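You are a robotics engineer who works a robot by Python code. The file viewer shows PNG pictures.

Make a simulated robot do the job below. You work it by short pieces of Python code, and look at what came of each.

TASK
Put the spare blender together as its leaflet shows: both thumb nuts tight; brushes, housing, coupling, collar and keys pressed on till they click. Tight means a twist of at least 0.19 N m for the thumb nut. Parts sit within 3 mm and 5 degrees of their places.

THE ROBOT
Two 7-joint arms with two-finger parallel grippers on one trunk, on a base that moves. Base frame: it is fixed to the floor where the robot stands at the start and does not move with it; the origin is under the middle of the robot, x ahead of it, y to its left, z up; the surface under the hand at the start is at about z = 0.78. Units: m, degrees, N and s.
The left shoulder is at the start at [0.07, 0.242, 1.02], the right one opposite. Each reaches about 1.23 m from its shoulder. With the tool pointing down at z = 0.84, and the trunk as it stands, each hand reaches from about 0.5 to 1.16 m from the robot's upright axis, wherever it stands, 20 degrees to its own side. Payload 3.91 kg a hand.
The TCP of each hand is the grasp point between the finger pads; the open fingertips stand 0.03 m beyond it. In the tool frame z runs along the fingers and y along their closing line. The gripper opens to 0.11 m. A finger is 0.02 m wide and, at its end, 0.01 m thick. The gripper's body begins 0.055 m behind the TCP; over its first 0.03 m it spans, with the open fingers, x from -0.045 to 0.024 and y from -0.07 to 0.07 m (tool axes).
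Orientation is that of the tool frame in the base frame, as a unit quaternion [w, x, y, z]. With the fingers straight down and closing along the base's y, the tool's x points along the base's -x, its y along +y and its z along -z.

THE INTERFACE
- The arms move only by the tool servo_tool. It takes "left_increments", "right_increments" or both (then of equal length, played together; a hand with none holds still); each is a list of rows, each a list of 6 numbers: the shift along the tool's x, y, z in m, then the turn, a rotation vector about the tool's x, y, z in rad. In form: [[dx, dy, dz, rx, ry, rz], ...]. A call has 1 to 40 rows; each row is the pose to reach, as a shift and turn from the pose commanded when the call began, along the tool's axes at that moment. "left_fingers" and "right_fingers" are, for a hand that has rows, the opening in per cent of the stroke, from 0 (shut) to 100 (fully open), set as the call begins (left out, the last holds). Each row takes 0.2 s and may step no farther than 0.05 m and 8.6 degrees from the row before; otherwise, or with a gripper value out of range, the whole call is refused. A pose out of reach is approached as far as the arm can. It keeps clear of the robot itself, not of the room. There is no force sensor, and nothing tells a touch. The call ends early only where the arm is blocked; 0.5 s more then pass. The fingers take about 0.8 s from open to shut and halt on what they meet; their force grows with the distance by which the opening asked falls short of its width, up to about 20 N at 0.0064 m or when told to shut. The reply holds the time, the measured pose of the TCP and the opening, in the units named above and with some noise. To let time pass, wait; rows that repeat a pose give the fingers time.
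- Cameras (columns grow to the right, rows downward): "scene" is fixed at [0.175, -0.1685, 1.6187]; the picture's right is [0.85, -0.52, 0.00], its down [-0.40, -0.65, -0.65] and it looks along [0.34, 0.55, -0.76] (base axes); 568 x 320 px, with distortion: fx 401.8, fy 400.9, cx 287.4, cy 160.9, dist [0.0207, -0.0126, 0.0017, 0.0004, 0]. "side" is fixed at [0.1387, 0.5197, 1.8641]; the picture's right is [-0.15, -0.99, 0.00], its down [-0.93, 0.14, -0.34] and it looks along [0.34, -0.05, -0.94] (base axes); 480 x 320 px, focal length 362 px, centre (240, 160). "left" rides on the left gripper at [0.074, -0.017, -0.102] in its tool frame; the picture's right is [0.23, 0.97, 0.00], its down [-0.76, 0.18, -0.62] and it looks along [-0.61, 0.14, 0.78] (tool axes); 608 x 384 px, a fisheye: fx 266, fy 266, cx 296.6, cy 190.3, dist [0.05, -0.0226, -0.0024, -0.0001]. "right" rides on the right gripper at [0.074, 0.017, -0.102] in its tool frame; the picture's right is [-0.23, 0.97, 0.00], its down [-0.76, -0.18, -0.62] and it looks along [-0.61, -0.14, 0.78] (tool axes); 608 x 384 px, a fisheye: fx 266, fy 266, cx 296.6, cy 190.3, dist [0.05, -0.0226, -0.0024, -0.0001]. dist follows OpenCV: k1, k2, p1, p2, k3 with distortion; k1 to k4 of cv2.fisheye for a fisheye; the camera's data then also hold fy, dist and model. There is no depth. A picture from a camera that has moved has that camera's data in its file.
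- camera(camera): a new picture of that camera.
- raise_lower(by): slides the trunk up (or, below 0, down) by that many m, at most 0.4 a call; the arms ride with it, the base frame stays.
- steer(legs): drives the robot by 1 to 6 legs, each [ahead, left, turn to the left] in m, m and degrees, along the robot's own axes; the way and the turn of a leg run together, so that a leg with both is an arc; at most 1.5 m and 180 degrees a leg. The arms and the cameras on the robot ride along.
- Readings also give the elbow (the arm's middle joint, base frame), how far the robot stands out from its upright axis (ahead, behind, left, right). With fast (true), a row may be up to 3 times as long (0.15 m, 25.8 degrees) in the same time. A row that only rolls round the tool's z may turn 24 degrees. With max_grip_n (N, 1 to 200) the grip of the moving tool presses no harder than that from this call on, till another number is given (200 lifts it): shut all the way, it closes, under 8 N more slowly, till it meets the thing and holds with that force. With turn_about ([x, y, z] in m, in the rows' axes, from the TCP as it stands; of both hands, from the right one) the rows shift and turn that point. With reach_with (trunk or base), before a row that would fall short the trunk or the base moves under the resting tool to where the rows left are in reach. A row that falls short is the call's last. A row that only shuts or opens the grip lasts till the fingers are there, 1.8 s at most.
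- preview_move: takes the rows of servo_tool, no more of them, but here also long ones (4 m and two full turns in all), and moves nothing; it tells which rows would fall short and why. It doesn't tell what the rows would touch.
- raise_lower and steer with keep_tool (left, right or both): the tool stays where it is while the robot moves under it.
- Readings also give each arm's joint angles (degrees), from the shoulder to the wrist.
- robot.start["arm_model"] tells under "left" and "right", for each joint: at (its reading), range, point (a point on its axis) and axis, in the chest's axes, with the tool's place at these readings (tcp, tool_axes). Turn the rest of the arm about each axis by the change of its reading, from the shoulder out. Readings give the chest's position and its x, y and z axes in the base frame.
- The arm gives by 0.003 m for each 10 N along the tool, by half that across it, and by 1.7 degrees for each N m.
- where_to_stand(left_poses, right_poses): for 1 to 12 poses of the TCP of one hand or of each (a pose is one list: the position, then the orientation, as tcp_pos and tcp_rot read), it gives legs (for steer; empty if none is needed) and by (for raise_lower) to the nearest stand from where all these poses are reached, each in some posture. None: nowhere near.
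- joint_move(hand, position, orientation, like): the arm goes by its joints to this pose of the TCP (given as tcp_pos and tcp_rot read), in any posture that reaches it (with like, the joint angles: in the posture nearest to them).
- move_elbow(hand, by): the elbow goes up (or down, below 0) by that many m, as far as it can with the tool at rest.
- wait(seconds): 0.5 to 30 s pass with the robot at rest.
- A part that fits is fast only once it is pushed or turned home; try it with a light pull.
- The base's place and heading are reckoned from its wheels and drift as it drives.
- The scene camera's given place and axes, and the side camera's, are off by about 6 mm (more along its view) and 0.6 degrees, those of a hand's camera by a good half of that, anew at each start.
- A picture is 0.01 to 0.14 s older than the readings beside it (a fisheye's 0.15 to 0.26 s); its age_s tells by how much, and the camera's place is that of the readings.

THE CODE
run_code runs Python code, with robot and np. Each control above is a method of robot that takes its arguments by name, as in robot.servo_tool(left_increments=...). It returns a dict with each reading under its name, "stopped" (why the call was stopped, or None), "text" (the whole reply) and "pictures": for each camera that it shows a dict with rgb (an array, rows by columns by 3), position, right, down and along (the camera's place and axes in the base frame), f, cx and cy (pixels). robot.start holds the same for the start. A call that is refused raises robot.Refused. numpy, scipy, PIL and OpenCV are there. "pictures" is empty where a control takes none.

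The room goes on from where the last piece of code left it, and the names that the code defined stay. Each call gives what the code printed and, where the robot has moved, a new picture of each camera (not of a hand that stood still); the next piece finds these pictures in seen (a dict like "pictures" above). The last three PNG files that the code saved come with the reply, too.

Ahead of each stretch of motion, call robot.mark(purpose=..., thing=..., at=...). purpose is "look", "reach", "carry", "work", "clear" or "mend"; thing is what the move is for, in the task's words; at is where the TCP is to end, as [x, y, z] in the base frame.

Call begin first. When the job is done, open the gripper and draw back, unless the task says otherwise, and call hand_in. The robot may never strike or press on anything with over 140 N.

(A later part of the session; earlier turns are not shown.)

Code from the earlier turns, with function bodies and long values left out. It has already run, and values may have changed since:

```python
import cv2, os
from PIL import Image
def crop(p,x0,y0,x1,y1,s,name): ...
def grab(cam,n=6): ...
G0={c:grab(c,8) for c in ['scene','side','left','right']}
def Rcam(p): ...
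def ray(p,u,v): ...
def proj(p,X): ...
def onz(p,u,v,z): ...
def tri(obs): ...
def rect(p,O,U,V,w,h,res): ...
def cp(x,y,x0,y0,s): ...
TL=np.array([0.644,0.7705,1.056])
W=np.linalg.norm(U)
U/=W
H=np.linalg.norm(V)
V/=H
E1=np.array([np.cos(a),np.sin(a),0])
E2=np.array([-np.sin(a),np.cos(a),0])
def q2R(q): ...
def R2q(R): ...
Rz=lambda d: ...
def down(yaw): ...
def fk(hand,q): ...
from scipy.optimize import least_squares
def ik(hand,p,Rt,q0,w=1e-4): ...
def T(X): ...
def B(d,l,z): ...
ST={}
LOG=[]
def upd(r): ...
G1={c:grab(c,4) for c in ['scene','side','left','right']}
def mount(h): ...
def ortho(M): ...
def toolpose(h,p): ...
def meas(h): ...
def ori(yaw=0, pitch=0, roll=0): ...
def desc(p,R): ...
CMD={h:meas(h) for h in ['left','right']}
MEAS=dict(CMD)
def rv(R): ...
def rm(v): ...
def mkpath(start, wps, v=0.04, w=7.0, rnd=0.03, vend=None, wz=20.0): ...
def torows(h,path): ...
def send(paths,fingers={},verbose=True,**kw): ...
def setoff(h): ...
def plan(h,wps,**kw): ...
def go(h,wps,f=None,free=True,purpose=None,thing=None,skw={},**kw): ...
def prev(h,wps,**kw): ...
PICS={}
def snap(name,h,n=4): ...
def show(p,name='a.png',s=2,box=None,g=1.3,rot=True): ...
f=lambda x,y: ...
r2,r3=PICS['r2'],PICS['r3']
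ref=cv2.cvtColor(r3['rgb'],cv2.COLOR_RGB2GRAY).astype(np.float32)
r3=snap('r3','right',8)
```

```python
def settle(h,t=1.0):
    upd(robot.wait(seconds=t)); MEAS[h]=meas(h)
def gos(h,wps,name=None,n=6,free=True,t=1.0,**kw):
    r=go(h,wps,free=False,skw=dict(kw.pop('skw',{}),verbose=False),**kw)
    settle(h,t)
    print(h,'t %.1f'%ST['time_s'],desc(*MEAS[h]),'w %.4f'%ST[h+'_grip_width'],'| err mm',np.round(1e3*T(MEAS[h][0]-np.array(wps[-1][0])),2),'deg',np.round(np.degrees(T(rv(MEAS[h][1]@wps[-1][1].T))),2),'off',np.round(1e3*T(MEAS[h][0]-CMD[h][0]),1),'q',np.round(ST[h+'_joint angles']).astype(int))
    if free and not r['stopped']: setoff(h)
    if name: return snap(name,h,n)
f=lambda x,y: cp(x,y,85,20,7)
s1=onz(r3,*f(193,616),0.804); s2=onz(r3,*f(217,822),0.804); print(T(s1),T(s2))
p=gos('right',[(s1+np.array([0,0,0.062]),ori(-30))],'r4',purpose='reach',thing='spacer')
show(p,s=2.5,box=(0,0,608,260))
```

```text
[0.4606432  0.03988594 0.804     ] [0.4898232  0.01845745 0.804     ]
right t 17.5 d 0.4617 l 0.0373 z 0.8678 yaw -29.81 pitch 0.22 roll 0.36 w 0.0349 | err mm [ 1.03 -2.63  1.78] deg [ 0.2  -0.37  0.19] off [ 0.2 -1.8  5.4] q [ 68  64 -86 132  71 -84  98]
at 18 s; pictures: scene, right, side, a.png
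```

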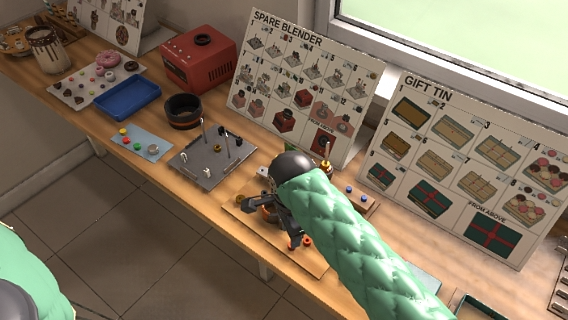

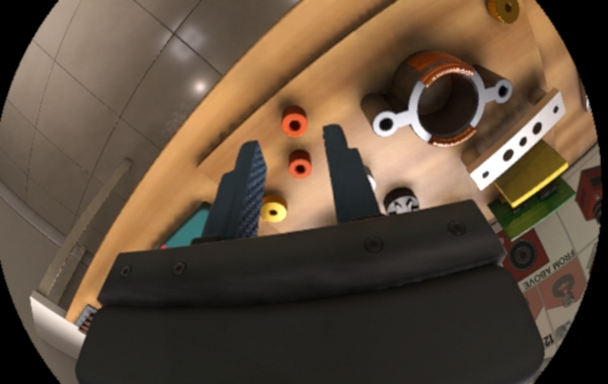

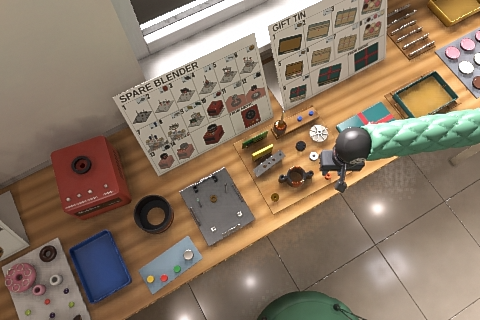

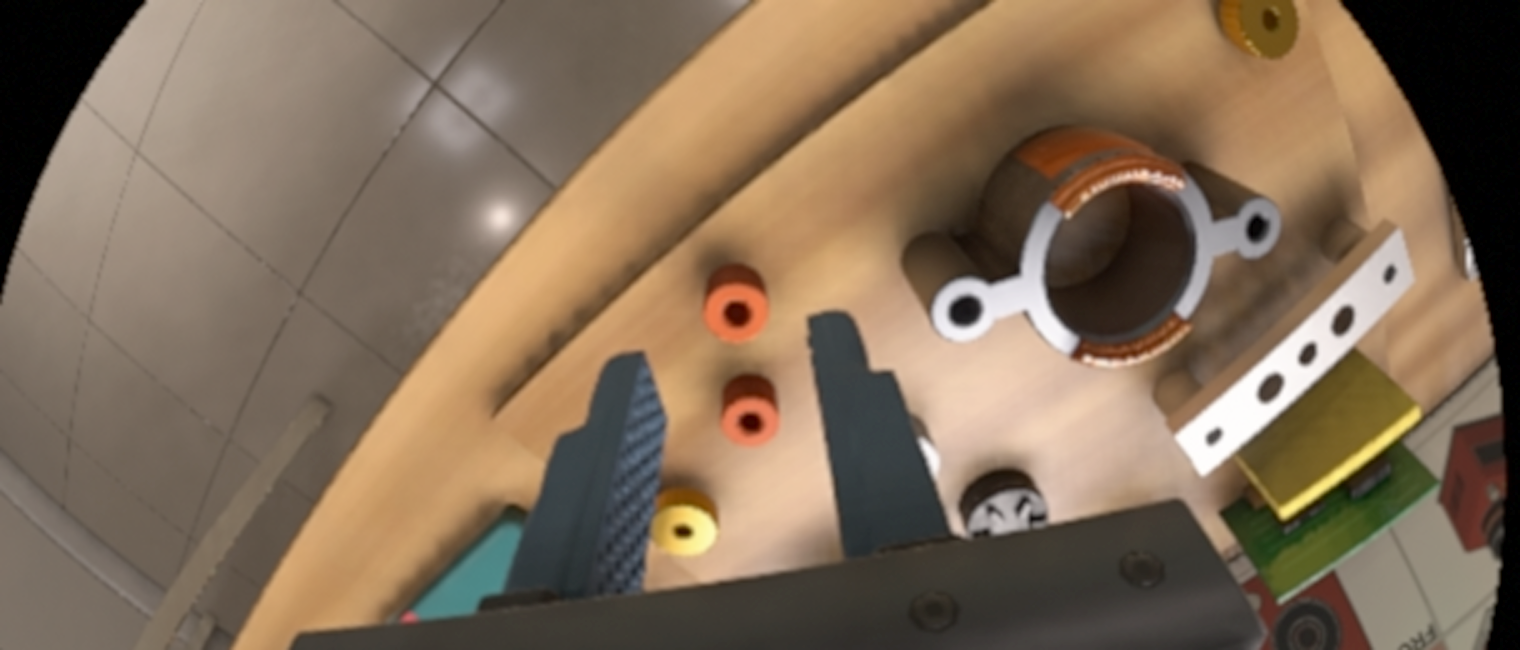

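```python
from scipy.ndimage import map_coordinates, gaussian_filter1d
MC={'left':np.zeros(6),'right':np.zeros(6),'scene':np.zeros(6),'side':np.zeros(6)}
def cam(p,mc=None,corr=None):
    h=p['hand']; mc=MC[h] if mc is None else mc; corr=p.get('corr',np.zeros(6)) if corr is None else corr
    q=dict(p)
    if h in('left','right'):
        t,R=p['tool']; t=t+corr[:3]; R=rm(corr[3:])@R
        M,c=mount(h); q['position']=t+R@(c+mc[:3]); A=R@rm(mc[3:])@M.T; q['tool2']=(t,R)
    else:
        q['position']=p['position']+mc[:3]; A=rm(mc[3:])@ortho(Rcam(p)).T
    q['right'],q['down'],q['along']=A[:,0],A[:,1],A[:,2]
    return q
def samp(p,uv):
    im=p['rgb'].astype(np.float32)
    return np.stack([map_coordinates(im[...,k],[uv[...,1],uv[...,0]],order=3,mode='nearest') for k in range(3)],-1)
def edges(q,X,N,sw,col=None):
    # X: 3D pts, N: 3D unit normals; returns offset (m) and strength
    s=np.linspace(-sw,sw,41); uv=proj(q,X[:,None,:]+s[None,:,None]*N[:,None,:]); v=samp(q,uv)
    g=np.gradient(gaussian_filter1d(v,1.5,axis=1,mode='nearest'),axis=1)
    g=np.linalg.norm(g,axis=-1) if col is None else np.maximum(g@np.array(col,float),0)
    i=np.argmax(g[:,2:-2],1)+2; ar=np.arange(len(X)); a,b,c=g[ar,i-1],g[ar,i],g[ar,i+1]
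    den=a-2*b+c; dl=np.where(den<-1e-9,0.5*(a-c)/np.minimum(den,-1e-9),0); dl=np.clip(dl,-1,1)
    ok=(i>2)&(i<38)&(uv[:,20,0]>1)&(uv[:,20,1]>1)
    px=np.linalg.norm(uv[:,21]-uv[:,20],axis=-1)
    return s[i]+dl*(s[1]-s[0]), np.where(ok,b/px,0)
def fitc(p,C,r,ang=[(0,360)],sw=0.0015,col=None,fixr=False,it=3,ax=None,minst=3):
    q=cam(p); C=np.array(C,float); e1,e2=(E1,E2) if ax is None else ax
    th=np.radians(np.concatenate([np.arange(a,b,4.) for a,b in ang])); N=np.cos(th)[:,None]*e1+np.sin(th)[:,None]*e2
    for k in range(it):
        o,st=edges(q,C+r*N,N,sw if k==0 else max(sw*0.7,min(sw,0.0009)),col); ok=st>max(minst,0.2*np.median(st))
        xy=np.c_[np.cos(th),np.sin(th)]*(r+o)[:,None]
        s=least_squares(lambda x:(np.linalg.norm(xy[ok]-x[:2],axis=1)-(r if fixr else x[2]))*1e3,[0,0,r],loss='cauchy',f_scale=0.15)
        pts=C+xy[:,:1]*e1+xy[:,1:]*e2
        C=C+s.x[0]*e1+s.x[1]*e2
        if not fixr: r=s.x[2]
    return dict(C=C,r=r,uv=proj(q,C),pts=pts[ok],rms=np.median(np.abs(s.fun)),n=int(ok.sum()),q=q,ax=(e1,e2))
def circ(C,r,ax=None,n=48):
    e1,e2=(E1,E2) if ax is None else ax
    th=np.linspace(0,2*np.pi,n+1); return np.array(C)+r*(np.cos(th)[:,None]*e1+np.sin(th)[:,None]*e2)
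def tile(q,uv,half,size=300,curves=[],dots=[],label='',g=1.3):
    s=size/(2*half); M=np.array([[s,0,size/2-s*uv[0]],[0,s,size/2-s*uv[1]]])
    im=cv2.warpAffine(q['rgb'],M,(size,size),flags=cv2.INTER_CUBIC); im=np.clip(255*(im/255.)**(1/g),0,255).astype(np.uint8)
    f=lambda X: np.round((proj(q,X)*s+M[:,2])*16).astype(np.int32)
    cols=[(0,255,0),(0,255,255),(255,0,255),(255,255,0),(0,128,255)]
    for i,c in enumerate(curves): cv2.polylines(im,[f(c)],False,cols[i%5],1,cv2.LINE_AA,4)
    for d in dots:
        for x in f(np.atleast_2d(d)): cv2.circle(im,tuple(int(v) for v in x),20,(255,0,0),-1,cv2.LINE_AA,4)
    cv2.putText(im,label,(3,14),0,0.5,(255,255,255),1,cv2.LINE_AA); return im
def ftile(F,label='',size=300):
    q=F['q']; c=circ(F['C'],F['r'],F['ax']); half=np.abs(proj(q,c)-F['uv']).max()*1.5+4
    return tile(q,F['uv'],half,size,[c],[F['pts'][::2],F['C']],label)
def montage(ts,name='a.png',nc=5):
    ts=ts+[ts[0]*0]*((-len(ts))%nc) if len(ts)>nc else ts
    Image.fromarray(np.vstack([np.hstack(ts[i:i+nc]) for i in range(0,len(ts),nc)])).save(name)
OBS={}  # feature -> {pic:(uv,sigma)}
r4=PICS['r4']
f=lambda x,y: cp(x,y,0,0,2.5)
init={'sp1':(0.804,0.0082,{'r3':(286,270),'r4':(736,313)}),'sp2':(0.804,0.0082,{'r3':(294,343),'r4':(750,421)}),
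'earL':(0.828,0.0085,{'r2':(238,121),'r3':(591,274),'r4':(1257,228)}),'earR':(0.828,0.0085,{'r2':(106,109),'r3':(372,294),'r4':(964,311)}),
'stat':(0.828,0.0215,{'r2':(168,118),'r3':(478,280),'r4':(1120,258)}),
'nutA':(0.798,0.0125,{'r3':(671,112),'r4':(1270,18)}),'nutB':(0.798,0.0125,{'r3':(259,407),'r4':(684,530)}),
'sleeve':(0.808,0.0135,{'r2':(105,207),'r3':(379,402)}),
'brL':(0.82,0.0035,{'r2':(376,213),'r3':(784,344),'r4':(1389,273)}),'brbL':(0.82,0.005,{'r2':(326,230),'r3':(724,374),'r4':(1343,320)}),'brC':(0.82,0.004,{'r2':(297,242),'r3':(685,393),'r4':(1307,353)}),
'brR':(0.82,0.0035,{'r2':(232,273),'r4':(1214,437)}),'bush':(0.8085,0.0105,{'r2':(767,148),'r3':(1156,199)})}
ts=[]
for n,(z,r_,d) in init.items():
    for pn,xy in d.items():
        p=PICS[pn]; F=fitc(p,onz(cam(p),*f(*xy),z),r_,sw=0.002)
        OBS.setdefault(n,{})[pn]=(F['uv'],0.25); ts.append(ftile(F,f'{n} {pn}',200)); print(n,pn,np.round(T(F['C']),4),round(F['r']*1e3,2),round(F['rms'],2),F['n'])
montage(ts,nc=7)
```

```text
sp1 r3 [0.4634 0.0418 0.804 ] 6.5 0.61 90
sp1 r4 [0.4604 0.0369 0.804 ] 8.45 0.17 90
sp2 r3 [0.4897 0.0176 0.804 ] 8.97 0.17 90
sp2 r4 [0.4896 0.0152 0.804 ] 8.66 0.12 90
earL r2 [0.5205 0.1719 0.828 ] 8.41 0.35 84
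earL r3 [0.5212 0.1708 0.828 ] 8.68 0.17 80
earL r4 [0.5197 0.1641 0.828 ] 8.36 0.08 79
earR r2 [0.4897 0.0925 0.828 ] 8.28 0.23 77
earR r3 [0.4901 0.0914 0.828 ] 8.4 0.09 66
earR r4 [0.4881 0.0854 0.828 ] 8.17 0.06 77
stat r2 [0.5062 0.1336 0.828 ] 20.63 0.33 88
stat r3 [0.506  0.1322 0.828 ] 21.25 0.27 90
stat r4 [0.5026 0.1243 0.828 ] 20.75 0.3 76
nutA r3 [0.4859 0.2148 0.798 ] 12.45 0.28 89
nutA r4 [0.4876 0.2151 0.798 ] 12.35 0.14 56
nutB r3 [ 0.5083 -0.0358  0.798 ] 11.19 0.26 90
nutB r4 [ 0.5103 -0.0364  0.798 ] 11.94 0.19 90
sleeve r2 [0.5343 0.0462 0.808 ] 12.93 0.17 90
sleeve r3 [0.5347 0.045  0.808 ] 12.67 0.16 90
brL r2 [0.5757 0.2214 0.82  ] 3.16 0.08 90
brL r3 [0.5759 0.2206 0.82  ] 3.09 0.06 90
brL r4 [0.575  0.2159 0.82  ] 3.14 0.07 90
brbL r2 [0.5791 0.1963 0.82  ] 5.66 0.17 90
brbL r3 [0.5792 0.1953 0.82  ] 5.52 0.09 90
brbL r4 [0.5782 0.1907 0.82  ] 5.49 0.05 90
brC r2 [0.5816 0.1785 0.82  ] 3.41 0.15 90
brC r3 [0.5816 0.1776 0.82  ] 4.21 0.08 90
brC r4 [0.5805 0.1732 0.82  ] 4.11 0.08 90
brR r2 [0.5868 0.1352 0.82  ] 3.04 0.06 90
brR r4 [0.5859 0.1305 0.82  ] 3.21 0.1 90
bush r2 [0.5707 0.3768 0.8085] 10.4 0.23 90
bush r3 [0.5722 0.375  0.8085] 9.46 0.21 90
at 18 s; pictures: a.png
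```

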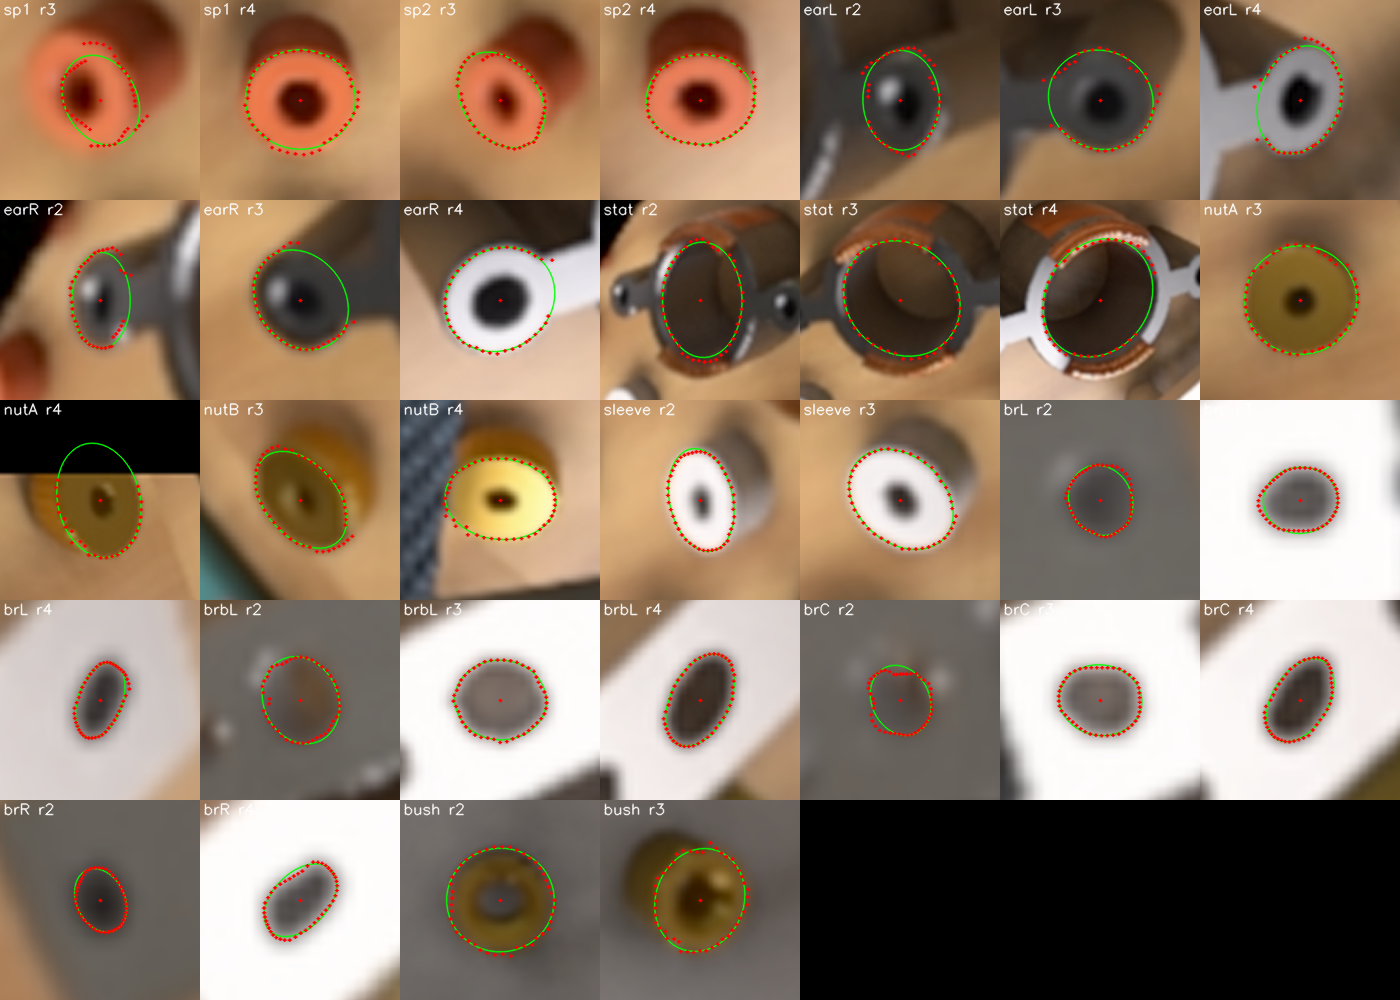

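```python
ts=[]
def addc(n,pn,C,r_,sig=0.2,**kw):
    F=fitc(PICS[pn],C,r_,**kw); OBS.setdefault(n,{})[pn]=(F['uv'],sig); ts.append(ftile(F,f'{n} {pn}',200)); print(n,pn,np.round(T(F['C']),4),round(F['r']*1e3,2),round(F['rms'],2),F['n']); return F
for n in ['sp1','sp2','nutA','nutB','sleeve']:
    z,r_,d=init[n]
    for pn,xy in d.items(): addc(n,pn,onz(cam(PICS[pn]),*f(*xy),z),0.0033,col=(1,1,1),sw=0.002)
montage(ts,nc=5)
del OBS['stat']; del OBS['brC']['r2']; del OBS['brbL']['r2']
OBS['bush']={k:(v[0],0.6) for k,v in OBS['bush'].items()}
# leaflet points by patch matching
def gray(im): return cv2.cvtColor(im,cv2.COLOR_RGB2GRAY).astype(np.float32)
def gmask(p):
    # usable pixels of a hand picture (not gripper, not rim)
    m=np.zeros(p['rgb'].shape[:2],np.uint8)
    if p['hand'] not in('left','right'): return m+255
    cv2.circle(m,(297,190),296,255,-1); m[:3]=0
    poly=np.array([[60,384],[95,280],[113,240],[470,190],[506,190],[550,384]]) if p['hand']=='right' else np.array([[45,384],[70,240],[92,188],[120,196],[470,248],[510,384]])
    cv2.fillPoly(m,[poly],0)
    t,R=cam(p)['tool2']; w=p.get('w',0.11)/2
    for s in(1,-1):
        pts=[t+R@np.array([x,s*(w+y),z]) for x in(-.014,.014) for y,z in[(-.003,.034),(.014,.034),(-.003,-.06),(.028,-.06),(.02,0.005)]]
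        cv2.fillConvexPoly(m,cv2.convexHull(proj(cam(p),np.array(pts)).astype(np.int32)),0)
    return m
PICS['l0']['w']=PICS['r0']['w']=0.11
PICS['scene0']=dict(G0['scene'],hand='scene'); PICS['side0']=dict(G0['side'],hand='side'); PICS['side1']=dict(G1['side'],hand='side')
def planematch(ref,pn,O,U,V,w,h,res,half,step,tag,sr=0.008,thr=0.85,sig=0.25,blur=0):
    a=cam(PICS[ref]); b=cam(PICS[pn]); out=[]
    def rg(q):
        im=gray(rect(q,O,U,V,w,h,res)); m=rect(dict(q,rgb=gmask(q)),O,U,V,w,h,res)>250
        return im-cv2.GaussianBlur(im,(0,0),0.008/res),m
    A,mA=rg(a); Bm,mB=rg(b); H=int(half/res); S=int(sr/res)
    if blur: A=cv2.GaussianBlur(A,(0,0),blur/res)
    for y in range(H+S,A.shape[0]-H-S,int(step/res)):
        for x in range(H+S,A.shape[1]-H-S,int(step/res)):
            t=A[y-H:y+H+1,x-H:x+H+1]
            if not mA[y-H:y+H+1,x-H:x+H+1].all(): continue
            gy,gx=np.gradient(t); ev=np.linalg.eigvalsh([[np.mean(gx*gx),np.mean(gx*gy)],[np.mean(gx*gy),np.mean(gy*gy)]])
            if ev[0]<0.2*ev[1] or t.std()<5: continue
            c=cv2.matchTemplate(Bm[y-H-S:y+H+S+1,x-H-S:x+H+S+1],t,cv2.TM_CCOEFF_NORMED); j,i=np.unravel_index(c.argmax(),c.shape)
            if c.max()<thr or min(i,j)<1 or max(i,j)>2*S-1: continue
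            if not mB[y-H+j-S:y+H+1+j-S,x-H+i-S:x+H+1+i-S].all(): continue
            dx=i-S+0.5*(c[j,i-1]-c[j,i+1])/(c[j,i-1]-2*c[j,i]+c[j,i+1]); dy=j-S+0.5*(c[j-1,i]-c[j+1,i])/(c[j-1,i]-2*c[j,i]+c[j+1,i])
            X0=O+U*(x+.5)*res+V*(y+.5)*res; X1=X0+U*dx*res+V*dy*res
            n=f'{tag}_{ref}_{x}_{y}'; OBS.setdefault(n,{})[ref]=(proj(a,X0),sig); OBS[n][pn]=(proj(b,X1),sig); out.append((dx*res,dy*res))
    print(ref,pn,len(out),np.round(1e3*np.median(out,0),1) if out else '')
O_=TL+np.array([-0.005,0.0,-0.008])
for ref,pn in [('r1','r0'),('r2','r0'),('r2','r1'),('r2','r3'),('r1','r3'),('r2','r4'),('r1','scene0'),('r1','side0'),('r2','scene0'),('r2','side1')]:
    planematch(ref,pn,O_-0.03*U-0.03*V,U,V,W+.06,H+.06,0.0005,0.014,0.025,'LF',sr=0.02,thr=0.8,sig=0.4,blur=0.0008)
```

```text
sp1 r3 [0.4611 0.0392 0.804 ] 3.37 0.14 90
sp1 r4 [0.4609 0.0367 0.804 ] 3.84 0.07 90
sp2 r3 [0.4901 0.0183 0.804 ] 3.0 0.09 90
sp2 r4 [0.4892 0.0154 0.804 ] 3.34 0.1 90
nutA r3 [0.4861 0.2144 0.798 ] 3.39 0.06 90
nutA r4 [0.4881 0.215  0.798 ] 3.27 0.11 90
nutB r3 [ 0.5091 -0.0348  0.798 ] 2.42 0.12 90
nutB r4 [ 0.5104 -0.0362  0.798 ] 3.3 0.08 90
sleeve r2 [0.5348 0.0463 0.808 ] 3.79 0.17 90
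sleeve r3 [0.5348 0.0449 0.808 ] 4.25 0.1 90
r1 r0 61 [1.9 2.6]
r2 r0 6 [1.2 0.6]
r2 r1 0 
r2 r3 0 
r1 r3 6 [-0.   3.3]
r2 r4 0 
r1 scene0 75 [-7.9 -5.7]
r1 side0 54 [ -2.8 -14.6]
r2 scene0 5 [-10.7  -9.1]
r2 side1 5 [ -1.1 -17.3]
at 18 s; pictures: a.png
```

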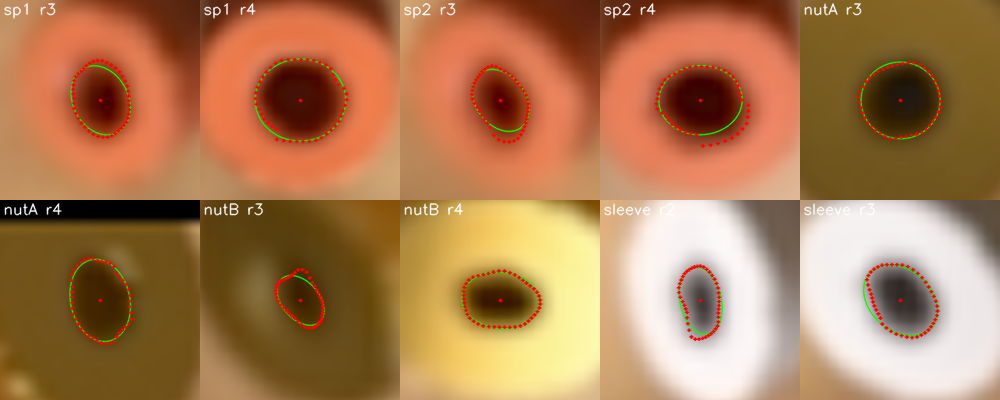

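```python
from scipy.sparse import lil_matrix
def man(n,pn,xy,org,s,sig=0.4): OBS.setdefault(n,{})[pn]=(np.array(cp(*xy,*org,s)),sig)
for n,a,b in [('tipR',(716,909),(252,692)),('tipL',(1308,720),(1288,655)),('baseR',(372,607),(378,472)),('baseL',(874,472),(1080,440)),('pcFR',(240,1100),(196,1022))]:
    man(n,'r3',a,(365,0),7); man(n,'r2',b,(215,0),8,0.5)
X3={}
def BA(verbose=True,tight=(0.0003,0.04),hands=('right','left','scene','side')):
    feats=[n for n in OBS if len(OBS[n])>=2]
    pics=sorted({pn for n in feats for pn in OBS[n]}); hp=[pn for pn in pics if PICS[pn]['hand'] in('left','right')]
    for n in feats:
        X3[n]=tri([(cam(PICS[pn]),*o[0]) for pn,o in OBS[n].items()])[0]
    fi={n:i for i,n in enumerate(feats)}; hs=list(MC); nb=6*len(hs)+6*len(hp)
    byp={pn:[n for n in feats if pn in OBS[n]] for pn in pics}
    idx={pn:np.array([fi[n] for n in byp[pn]]) for pn in pics}; uv={pn:np.array([OBS[n][pn][0] for n in byp[pn]]) for pn in pics}; sg={pn:np.array([OBS[n][pn][1] for n in byp[pn]])[:,None] for pn in pics}
    pr=[]
    for h in hs: pr+= [0.003]*3+[np.radians(0.35)]*3 if h in('left','right') else [0.02]*3+[np.radians(1.5)]*3
    for pn in hp: pr+=[0.002]*3+[np.radians(0.15)]*3 if PICS[pn].get('loose') else [tight[0]]*3+[np.radians(tight[1])]*3
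    pr=np.array(pr)
    x0=np.r_[np.concatenate([MC[h] for h in hs]+[PICS[pn].get('corr',np.zeros(6)) for pn in hp]),np.array([X3[n] for n in feats]).ravel()]
    def cm(x,pn):
        h=PICS[pn]['hand']; k=hs.index(h); c=None
        if pn in hp: j=6*len(hs)+6*hp.index(pn); c=x[j:j+6]
        return cam(PICS[pn],x[6*k:6*k+6],c)
    def res(x):
        X=x[nb:].reshape(-1,3); return {pn:(proj(cm(x,pn),X[idx[pn]])-uv[pn]) for pn in pics}
    x=x0.copy()
    for it in range(8):
        r0=res(x); X=x[nb:].reshape(-1,3); Hh=np.zeros((len(x),len(x))); g=np.zeros(len(x))
        Hh[np.arange(nb),np.arange(nb)]+=1/pr**2; g[:nb]+=x[:nb]/pr**2
        for pn in pics:
            e=r0[pn]/sg[pn]; w=1/np.sqrt(1+(np.sum(e**2,1)/(4 if it>1 else 100)))[:,None]/sg[pn]
            k=hs.index(PICS[pn]['hand']); cols=list(range(6*k,6*k+6))
            if pn in hp: j=6*len(hs)+6*hp.index(pn); cols+=list(range(j,j+6))
            n=len(idx[pn]); J=np.zeros((n,2,len(cols)+3*n)); base=r0[pn]+uv[pn]
            for a,c in enumerate(cols):
                y=x.copy(); y[c]+=1e-6; J[:,:,a]=(proj(cm(y,pn),X[idx[pn]])-base)/1e-6
            q=cm(x,pn)
            for a in range(3):
                D=np.zeros(3);D[a]=1e-6; J[np.arange(n),:,len(cols)+3*np.arange(n)+a]=(proj(q,X[idx[pn]]+D)-base)/1e-6
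            J=(J*w[:,:,None]).reshape(2*n,-1); ii=np.r_[cols,(nb+3*idx[pn][:,None]+np.arange(3)).ravel()]
            Hh[np.ix_(ii,ii)]+=J.T@J; g[ii]+=J.T@(r0[pn]*w).ravel()
        Hh[np.arange(nb,len(x)),np.arange(nb,len(x))]+=1/0.05**2
        x-=np.linalg.solve(Hh,g)
    sd_=np.sqrt(np.diag(np.linalg.inv(Hh))); r0=res(x)
    for k,h in enumerate(hs):
        MC[h]=x[6*k:6*k+6]
        if verbose: print(h,'mm',np.round(MC[h][:3]*1e3,2),'+-',np.round(sd_[6*k:6*k+3]*1e3,2),'deg',np.round(np.degrees(MC[h][3:]),2),'+-',np.round(np.degrees(sd_[6*k+3:6*k+6]),2))
    for k,pn in enumerate(hp):
        j=6*len(hs)+6*k; PICS[pn]['corr']=x[j:j+6]
    if verbose:
        for pn in pics: 
            c=PICS[pn].get('corr',np.zeros(6)); print(' ',pn,len(idx[pn]),'med px %.2f'%np.median(np.linalg.norm(r0[pn],axis=1)),np.round(T(c[:3])*1e3,2),np.round(np.degrees(T(c[3:])),2))
    for n in feats: X3[n]=x[nb+3*fi[n]:nb+3*fi[n]+3]
    global BAres; BAres={n:{pn:np.round(r0[pn][byp[pn].index(n)],1).tolist() for pn in OBS[n]} for n in feats}
def lst(names=None):
    for n in (names or X3):
        if '_' not in n: print(n,np.round(T(X3[n]),4),BAres.get(n))
BA(); lst()
```

```text
left mm [0. 0. 0.] +- [3. 3. 3.] deg [0. 0. 0.] +- [0.35 0.35 0.35]
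right mm [ 0.79 -2.06 -1.76] +- [1.89 1.71 2.25] deg [ 0.03 -0.1  -0.11] +- [0.12 0.2  0.19]
scene mm [-0.31 -6.55 -4.33] +- [7.38 5.48 5.84] deg [-0.19 -0.   -0.  ] +- [0.26 0.37 0.27]
side mm [-2.62  0.8   0.61] +- [6.71 6.27 5.08] deg [-0.15  0.55 -0.56] +- [0.28 0.37 0.28]
  r0 67 med px 0.06 [-1.35  1.8   0.2 ] [ 0.02 -0.    0.13]
  r1 75 med px 0.03 [-1.28  0.54 -1.67] [-0.    0.06 -0.04]
  r2 17 med px 0.08 [ 0.94  0.71 -1.02] [-0.01 -0.03  0.04]
  r3 22 med px 0.07 [ 0.11 -0.12  0.11] [ 0.01 -0.01 -0.03]
  r4 10 med px 0.07 [-0.07  0.05 -0.05] [-0.01  0.    0.02]
  scene0 80 med px 0.05 [0. 0. 0.] [0. 0. 0.]
  side0 54 med px 0.07 [0. 0. 0.] [0. 0. 0.]
  side1 5 med px 0.10 [0. 0. 0.] [0. 0. 0.]
sp1 [0.4606 0.0341 0.8026] {'r3': [0.0, -0.2], 'r4': [0.0, 0.1]}
sp2 [0.4901 0.0119 0.8014] {'r3': [0.0, -0.2], 'r4': [0.0, 0.1]}
earL [0.5223 0.1662 0.8238] {'r2': [0.1, 0.3], 'r3': [-0.2, 0.2], 'r4': [0.1, -0.6]}
earR [0.4905 0.0839 0.8228] {'r2': [-0.0, -0.1], 'r3': [0.0, 0.1], 'r4': [-0.0, -0.0]}
nutA [0.4855 0.2125 0.801 ] {'r3': [0.0, 0.0], 'r4': [-0.0, -0.0]}
nutB [ 0.5092 -0.0377  0.7997] {'r3': [-0.1, 0.2], 'r4': [0.0, -0.1]}
sleeve [0.5371 0.0348 0.801 ] {'r2': [-0.0, 0.0], 'r3': [0.0, -0.0]}
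brL [0.5776 0.2181 0.8177] {'r2': [-0.0, -0.2], 'r3': [0.1, 0.1], 'r4': [-0.0, 0.0]}
brbL [0.5809 0.1922 0.8178] {'r3': [-0.0, 0.1], 'r4': [-0.0, -0.1]}
brC [0.5833 0.1742 0.8179] {'r3': [0.0, -0.0], 'r4': [0.0, 0.0]}
brR [0.5894 0.1306 0.8176] {'r2': [-0.0, 0.0], 'r4': [-0.0, -0.0]}
bush [0.5726 0.3752 0.8069] {'r2': [-0.2, 0.4], 'r3': [0.1, -0.4]}
tipR [0.5734 0.3318 0.8883] {'r3': [-0.0, 0.0], 'r2': [0.0, -0.0]}
tipL [0.5741 0.4201 0.8871] {'r3': [-0.0, 0.1], 'r2': [0.0, -0.1]}
baseR [0.5724 0.332  0.7929] {'r3': [-0.0, 0.1], 'r2': [0.1, -0.2]}
baseL [0.5721 0.4188 0.7945] {'r3': [0.0, -0.1], 'r2': [-0.1, 0.1]}
pcFR [0.6483 0.2967 0.7906] {'r3': [0.0, -0.1], 'r2': [-0.0, 0.1]}
at 18 s; pictures: none, as the robot has not moved
```

```python
def fcurves(q,w):
    t,R=q['tool2']; cs=[]
    for s in(1,-1):
        pts=[[.01,s*w/2,-.04],[.01,s*w/2,.03],[-.01,s*w/2,.03],[-.01,s*w/2,-.04]]
        pts=np.array(pts); d=np.concatenate([np.linspace(pts[i],pts[i+1],8) for i in range(3)])
        cs.append(t+d@R.T); cs.append(t+np.array([[.01,s*w/2,.03],[.01,s*(w/2+.01),.03],[.01,s*(w/2+.01),0.0]])@R.T)
    return cs
q=cam(r4); Image.fromarray(tile(q,(295,180),85,1190,fcurves(q,0.035),g=2)).save('a.png')
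q=cam(PICS['r1']); montage([tile(q,(185,195),50,700,fcurves(q,0.11),g=2),tile(q,(430,160),50,700,fcurves(q,0.11),g=2)],'b.png')
```

```text
at 18 s; pictures: a.png, b.png
```

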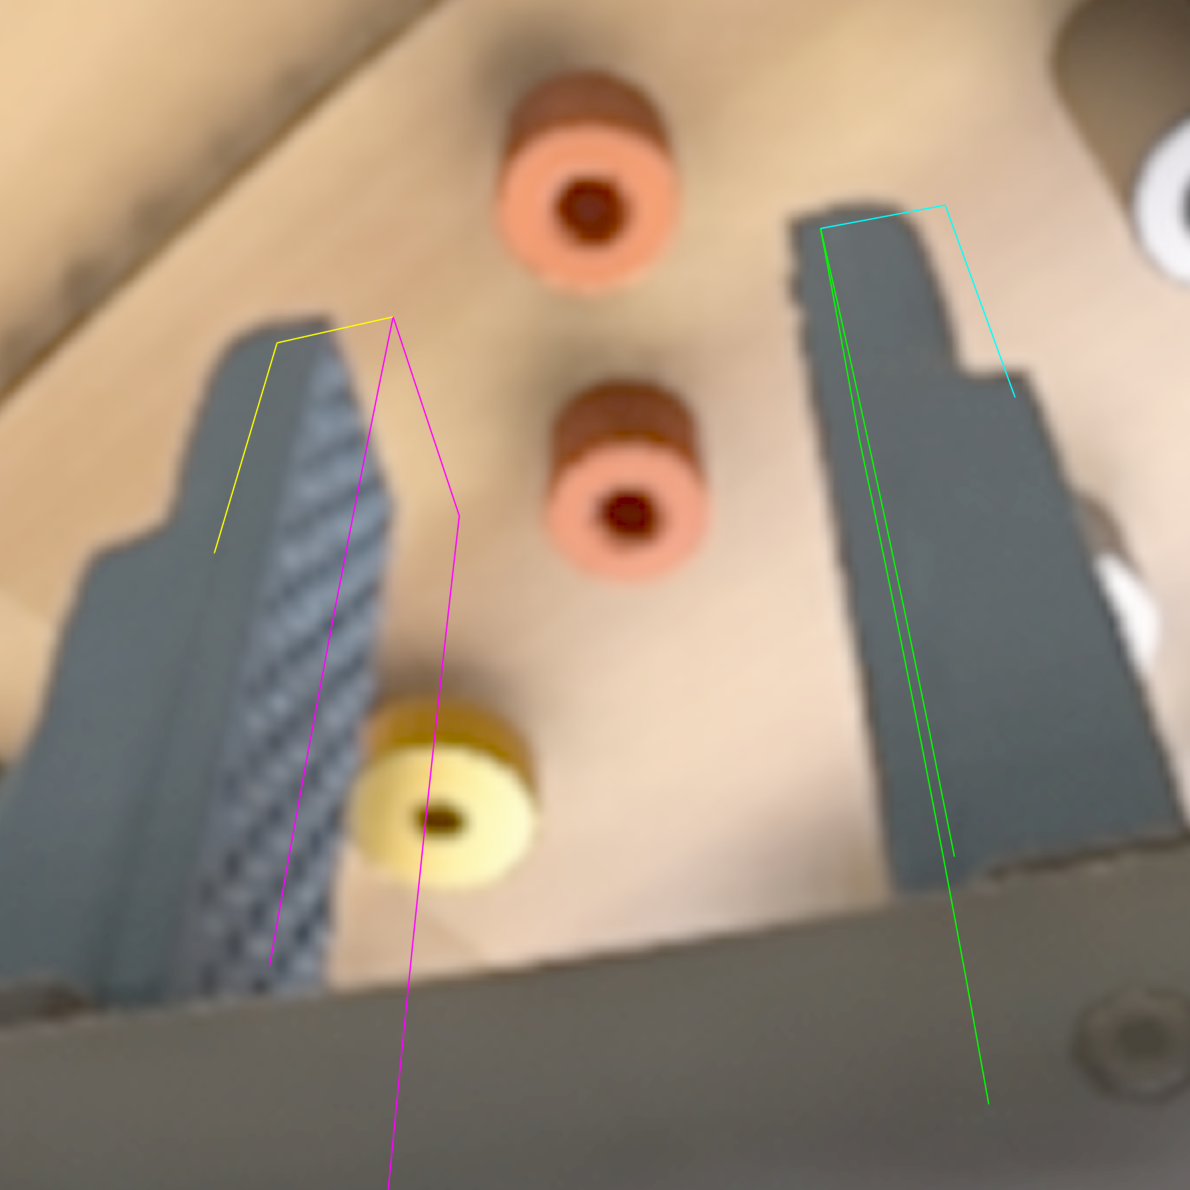

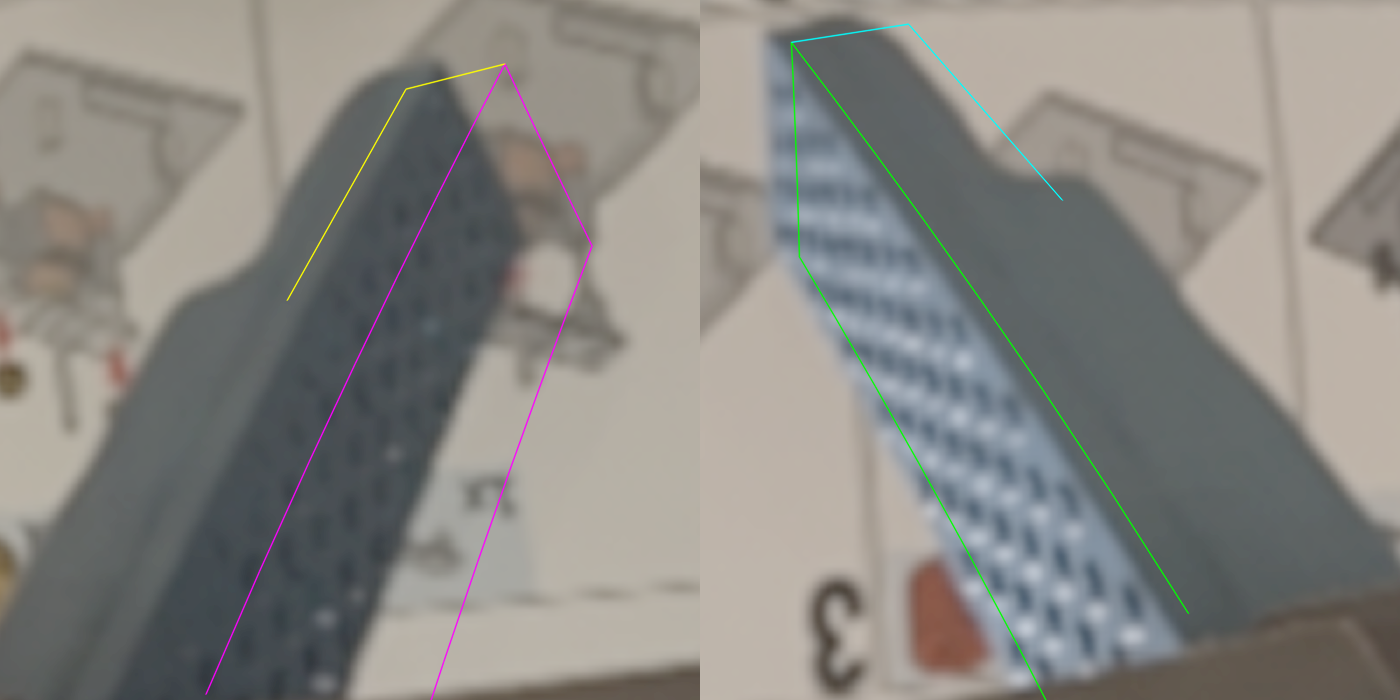

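```python
def tp(x,y,uv,half,size): s=size/(2*half); return np.array([(x-size/2)/s+uv[0],(y-size/2)/s+uv[1]])
FO={'right':[(0.0349,1,-1,tp(329,316,(295,180),85,1190)),(0.0349,-1,-1,tp(395,500,(295,180),85,1190)),(0.0349,1,1,tp(789,218,(295,180),85,1190)),
 (0.1101,1,-1,tp(440,62,(185,195),50,700)),(0.1101,-1,-1,tp(521,232,(185,195),50,700)),(0.1101,1,1,tp(67,35,(430,160),50,700)),(0.1101,-1,1,tp(73,245,(430,160),50,700))],'left':[]}
FP=np.array([0.0013,0.01,0.03])
def toolcam(h,mc=None):
    p=dict(G0[h]); p['hand']=h; p['tool']=(np.zeros(3),np.eye(3)); return cam(p,mc,np.zeros(6))
def fres(h,mc,fp):
    q=toolcam(h,mc)
    return np.array([proj(q,[sx*fp[1],sy*(w/2+fp[0]),fp[2]])-uv for w,sx,sy,uv in FO[h]]).ravel()
FPRI={}
def fingerprior(h):
    def fr(x): return np.r_[fres(h,x[:6],x[6:])/0.6,x[:3]/0.03,x[3:6]/0.1,(x[6:]-[0.0013,0.01,0.03])/[0.001,0.001,0.0007]]
    s=least_squares(fr,np.r_[MC[h],FP],x_scale=0.001); Hh=s.jac.T@s.jac; C=np.linalg.inv(Hh)
    FPRI[h]=(s.x[:6],np.linalg.inv(C[:6,:6])); print(np.round(s.x*1e3,2),np.round(fres(h,s.x[:6],s.x[6:]),1))
fingerprior('right')
def BA(verbose=True,tight=(0.0004,0.05),last=12):
    feats=[n for n in OBS if len(OBS[n])>=2]
    pics=[pn for pn in PICS if any(pn in OBS[n] for n in feats)]; hp=[pn for pn in pics if PICS[pn]['hand'] in('left','right')]
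    for n in feats:
        X3[n]=tri([(cam(PICS[pn]),*o[0]) for pn,o in OBS[n].items()])[0]
    fi={n:i for i,n in enumerate(feats)}; hs=list(MC); nb=6*len(hs)+6*len(hp)
    byp={pn:[n for n in feats if pn in OBS[n]] for pn in pics}
    idx={pn:np.array([fi[n] for n in byp[pn]]) for pn in pics}; uv={pn:np.array([OBS[n][pn][0] for n in byp[pn]]) for pn in pics}; sg={pn:np.array([OBS[n][pn][1] for n in byp[pn]])[:,None] for pn in pics}
    pr=[]
    for h in hs: pr+= [0.003]*3+[np.radians(0.35)]*3 if h in('left','right') else [0.02]*3+[np.radians(1.5)]*3
    for pn in hp: pr+=[0.002]*3+[np.radians(0.15)]*3 if PICS[pn].get('loose') else [tight[0]]*3+[np.radians(tight[1])]*3
    pr=np.array(pr)
    x0=np.r_[np.concatenate([MC[h] for h in hs]+[PICS[pn].get('corr',np.zeros(6)) for pn in hp]),np.array([X3[n] for n in feats]).ravel()]
    def cm(x,pn):
        h=PICS[pn]['hand']; k=hs.index(h); c=None
        if pn in hp: j=6*len(hs)+6*hp.index(pn); c=x[j:j+6]
        return cam(PICS[pn],x[6*k:6*k+6],c)
    def res(x):
        X=x[nb:].reshape(-1,3); return {pn:(proj(cm(x,pn),X[idx[pn]])-uv[pn]) for pn in pics}
    x=x0.copy()
    for it in range(8):
        r0=res(x); X=x[nb:].reshape(-1,3); Hh=np.zeros((len(x),len(x))); g=np.zeros(len(x))
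        Hh[np.arange(nb),np.arange(nb)]+=1/pr**2; g[:nb]+=x[:nb]/pr**2
        for h,(m,I) in FPRI.items():
            k=6*hs.index(h); Hh[k:k+6,k:k+6]+=I; g[k:k+6]+=I@(x[k:k+6]-m)
        for pn in pics:
            e=r0[pn]/sg[pn]; w=1/np.sqrt(1+(np.sum(e**2,1)/(4 if it>1 else 400)))[:,None]/sg[pn]
            k=hs.index(PICS[pn]['hand']); cols=list(range(6*k,6*k+6))
            if pn in hp: j=6*len(hs)+6*hp.index(pn); cols+=list(range(j,j+6))
            n=len(idx[pn]); J=np.zeros((n,2,len(cols)+3*n)); base=r0[pn]+uv[pn]
            for a,c in enumerate(cols):
                y=x.copy(); y[c]+=1e-6; J[:,:,a]=(proj(cm(y,pn),X[idx[pn]])-base)/1e-6
            q=cm(x,pn)
            for a in range(3):
                D=np.zeros(3);D[a]=1e-6; J[np.arange(n),:,len(cols)+3*np.arange(n)+a]=(proj(q,X[idx[pn]]+D)-base)/1e-6
            J=(J*w[:,:,None]).reshape(2*n,-1); ii=np.r_[cols,(nb+3*idx[pn][:,None]+np.arange(3)).ravel()]
            Hh[np.ix_(ii,ii)]+=J.T@J; g[ii]+=J.T@(r0[pn]*w).ravel()
        Hh[np.arange(nb,len(x)),np.arange(nb,len(x))]+=1/0.05**2
        x-=np.linalg.solve(Hh,g)
    sd_=np.sqrt(np.diag(np.linalg.inv(Hh))); r0=res(x)
    for k,h in enumerate(hs):
        MC[h]=x[6*k:6*k+6]
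        if verbose and h in('left','right'): print(h,'mm',np.round(MC[h][:3]*1e3,2),'+-',np.round(sd_[6*k:6*k+3]*1e3,2),'deg',np.round(np.degrees(MC[h][3:]),2),'+-',np.round(np.degrees(sd_[6*k+3:6*k+6]),2))
    for k,pn in enumerate(hp):
        j=6*len(hs)+6*k; PICS[pn]['corr']=x[j:j+6]
    if verbose:
        for pn in hp[-last:]: 
            c=PICS[pn].get('corr',np.zeros(6)); print(' ',pn,len(idx[pn]),'med px %.2f'%np.median(np.linalg.norm(r0[pn],axis=1)),np.round(T(c[:3])*1e3,2),np.round(np.degrees(T(c[3:])),2))
    for n in feats: X3[n]=x[nb+3*fi[n]:nb+3*fi[n]+3]
    global BAres; BAres={n:{pn:np.round(r0[pn][byp[pn].index(n)],1).tolist() for pn in OBS[n]} for n in feats}
BA(); lst()
q=cam(r4); C=X3['sp1']
montage([tile(q,proj(q,C),25,500,[circ(C,0.0085),circ(C-[0,0,.016],0.0085)])])
```

```text
[ -0.17  -0.63   0.2   -7.83 -12.16 -15.53   1.15   9.44  30.  ] [ 0.  -0.4 -0.2  0.4 -0.   0.4 -0.2 -0.3  0.3  0.1  0.   0.2  0.  -0.5]
left mm [0. 0. 0.] +- [3. 3. 3.] deg [0. 0. 0.] +- [0.35 0.35 0.35]
right mm [-1.52  1.19 -0.57] +- [0.64 0.42 1.06] deg [ 0.04 -0.13 -0.46] +- [0.12 0.19 0.12]
  r0 67 med px 0.06 [-1.76  2.36  0.6 ] [-0.    0.    0.11]
  r1 75 med px 0.03 [-0.62  1.22 -2.49] [ 0.07  0.06 -0.04]
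  r2 17 med px 0.08 [ 1.42  0.28 -1.08] [-0.03 -0.04  0.04]
  r3 22 med px 0.07 [ 0.11 -0.28  0.23] [ 0.01 -0.01 -0.04]
  r4 10 med px 0.06 [-0.08  0.12 -0.11] [-0.01  0.    0.02]
sp1 [0.4648 0.036  0.8008] {'r3': [0.0, -0.2], 'r4': [0.0, 0.1]}
sp2 [0.4946 0.0138 0.7996] {'r3': [0.0, -0.2], 'r4': [0.0, 0.1]}
earL [0.5259 0.1688 0.8221] {'r2': [0.1, 0.3], 'r3': [-0.2, 0.2], 'r4': [0.1, -0.6]}
earR [0.4945 0.0861 0.8211] {'r2': [-0.0, -0.1], 'r3': [0.0, 0.1], 'r4': [-0.0, -0.0]}
nutA [0.4887 0.2151 0.7992] {'r3': [-0.0, -0.0], 'r4': [0.0, 0.0]}
nutB [ 0.514  -0.0358  0.798 ] {'r3': [-0.1, 0.2], 'r4': [0.0, -0.1]}
sleeve [0.5415 0.0372 0.7993] {'r2': [-0.0, 0.0], 'r3': [0.0, -0.0]}
brL [0.581  0.2212 0.816 ] {'r2': [0.0, -0.2], 'r3': [0.1, 0.1], 'r4': [-0.0, 0.1]}
brbL [0.5844 0.1953 0.8161] {'r3': [-0.0, 0.1], 'r4': [-0.0, -0.1]}
brC [0.587  0.1773 0.8162] {'r3': [0.0, -0.1], 'r4': [0.0, 0.0]}
brR [0.5933 0.1335 0.8159] {'r2': [-0.0, 0.0], 'r4': [-0.0, -0.0]}
bush [0.5749 0.3786 0.8054] {'r2': [-0.2, 0.4], 'r3': [0.1, -0.4]}
tipR [0.5759 0.3352 0.8869] {'r3': [-0.0, 0.0], 'r2': [0.0, -0.0]}
tipL [0.5761 0.4236 0.8858] {'r3': [-0.0, 0.1], 'r2': [0.0, -0.1]}
baseR [0.575  0.3353 0.7914] {'r3': [-0.0, 0.1], 'r2': [0.1, -0.2]}
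baseL [0.5742 0.4222 0.793 ] {'r3': [0.0, -0.1], 'r2': [-0.0, 0.1]}
pcFR [0.6512 0.3005 0.7891] {'r3': [0.0, -0.1], 'r2': [-0.0, 0.1]}
at 18 s; pictures: a.png
```

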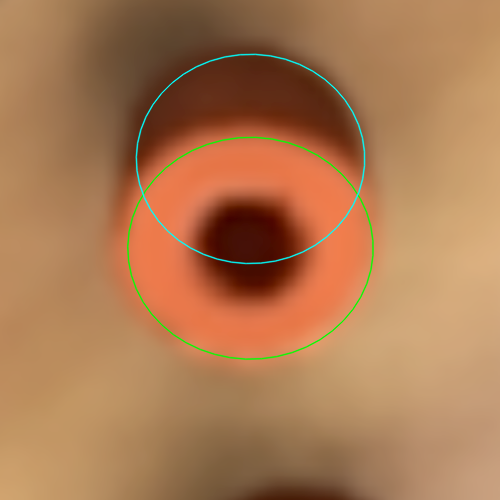

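```python
Z=np.array([0,0,1.])
def intool(p,X):
    t,R=cam(p)['tool2']; return R.T@(np.array(X)-t)
g=X3['sp1']+Z*(0.03-0.009)
p=gos('right',[(g+Z*0.02,ori(-30),0.03),(g,ori(-30),0.012)],'r5',purpose='reach',thing='spacer')
def reobs(pn,names,out='a.png'):
    global ts; ts=[]
    p=PICS[pn]; q=cam(p); m=gmask(p)
    for n in names:
        r_,kw=FEAT[n]; uv=proj(q,circ(X3[n],r_+0.001)).astype(int)
        if uv.min()<0 or uv[:,0].max()>=608 or uv[:,1].max()>=384 or (m[uv[:,1],uv[:,0]]>0).mean()<0.9: continue
        addc(n,pn,X3[n],r_,**kw)
    if ts: montage(ts,out,nc=7)
hk=dict(col=(1,1,1),sw=0.002)
FEAT={n:(0.0033,hk) for n in ['sp1','sp2','nutA','nutB','sleeve']}
FEAT.update({'earL':(0.0086,dict(sw=0.0015)),'earR':(0.0086,dict(sw=0.0015)),'brL':(0.0032,hk),'brR':(0.0032,hk),'brC':(0.004,hk),'brbL':(0.0055,hk)})
reobs('r5',list(FEAT))
F=fitc(p,X3['sp1'],0.0035,**hk); print(intool(p,F['C']))
show(p,'b.png',s=2.5,box=(0,0,608,260))
```

```text
right t 20.0 d 0.4642 l 0.0379 z 0.8205 yaw -30.35 pitch -0.02 roll -0.32 w 0.0349 | err mm [-0.56  1.94 -1.32] deg [-0.27  0.18 -0.35] off [-0.4  0.1  4.1] q [ 65  62 -89 130  68 -82  98]
sp1 r5 [0.4661 0.0366 0.8008] 4.15 0.12 90
sp2 r5 [0.497  0.0136 0.7996] 4.37 0.1 90
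earL r5 [0.528  0.17   0.8221] 8.75 0.09 77
earR r5 [0.4965 0.087  0.8211] 8.8 0.1 77
brR r5 [0.5953 0.1346 0.8159] 3.32 0.11 90
brC r5 [0.5886 0.1785 0.8162] 4.32 0.1 90
brbL r5 [0.5863 0.1968 0.8161] 5.72 0.17 90
[-0.00230379 -0.00010423  0.01968227]
at 20 s; pictures: scene, right, side, a.png, b.png
```

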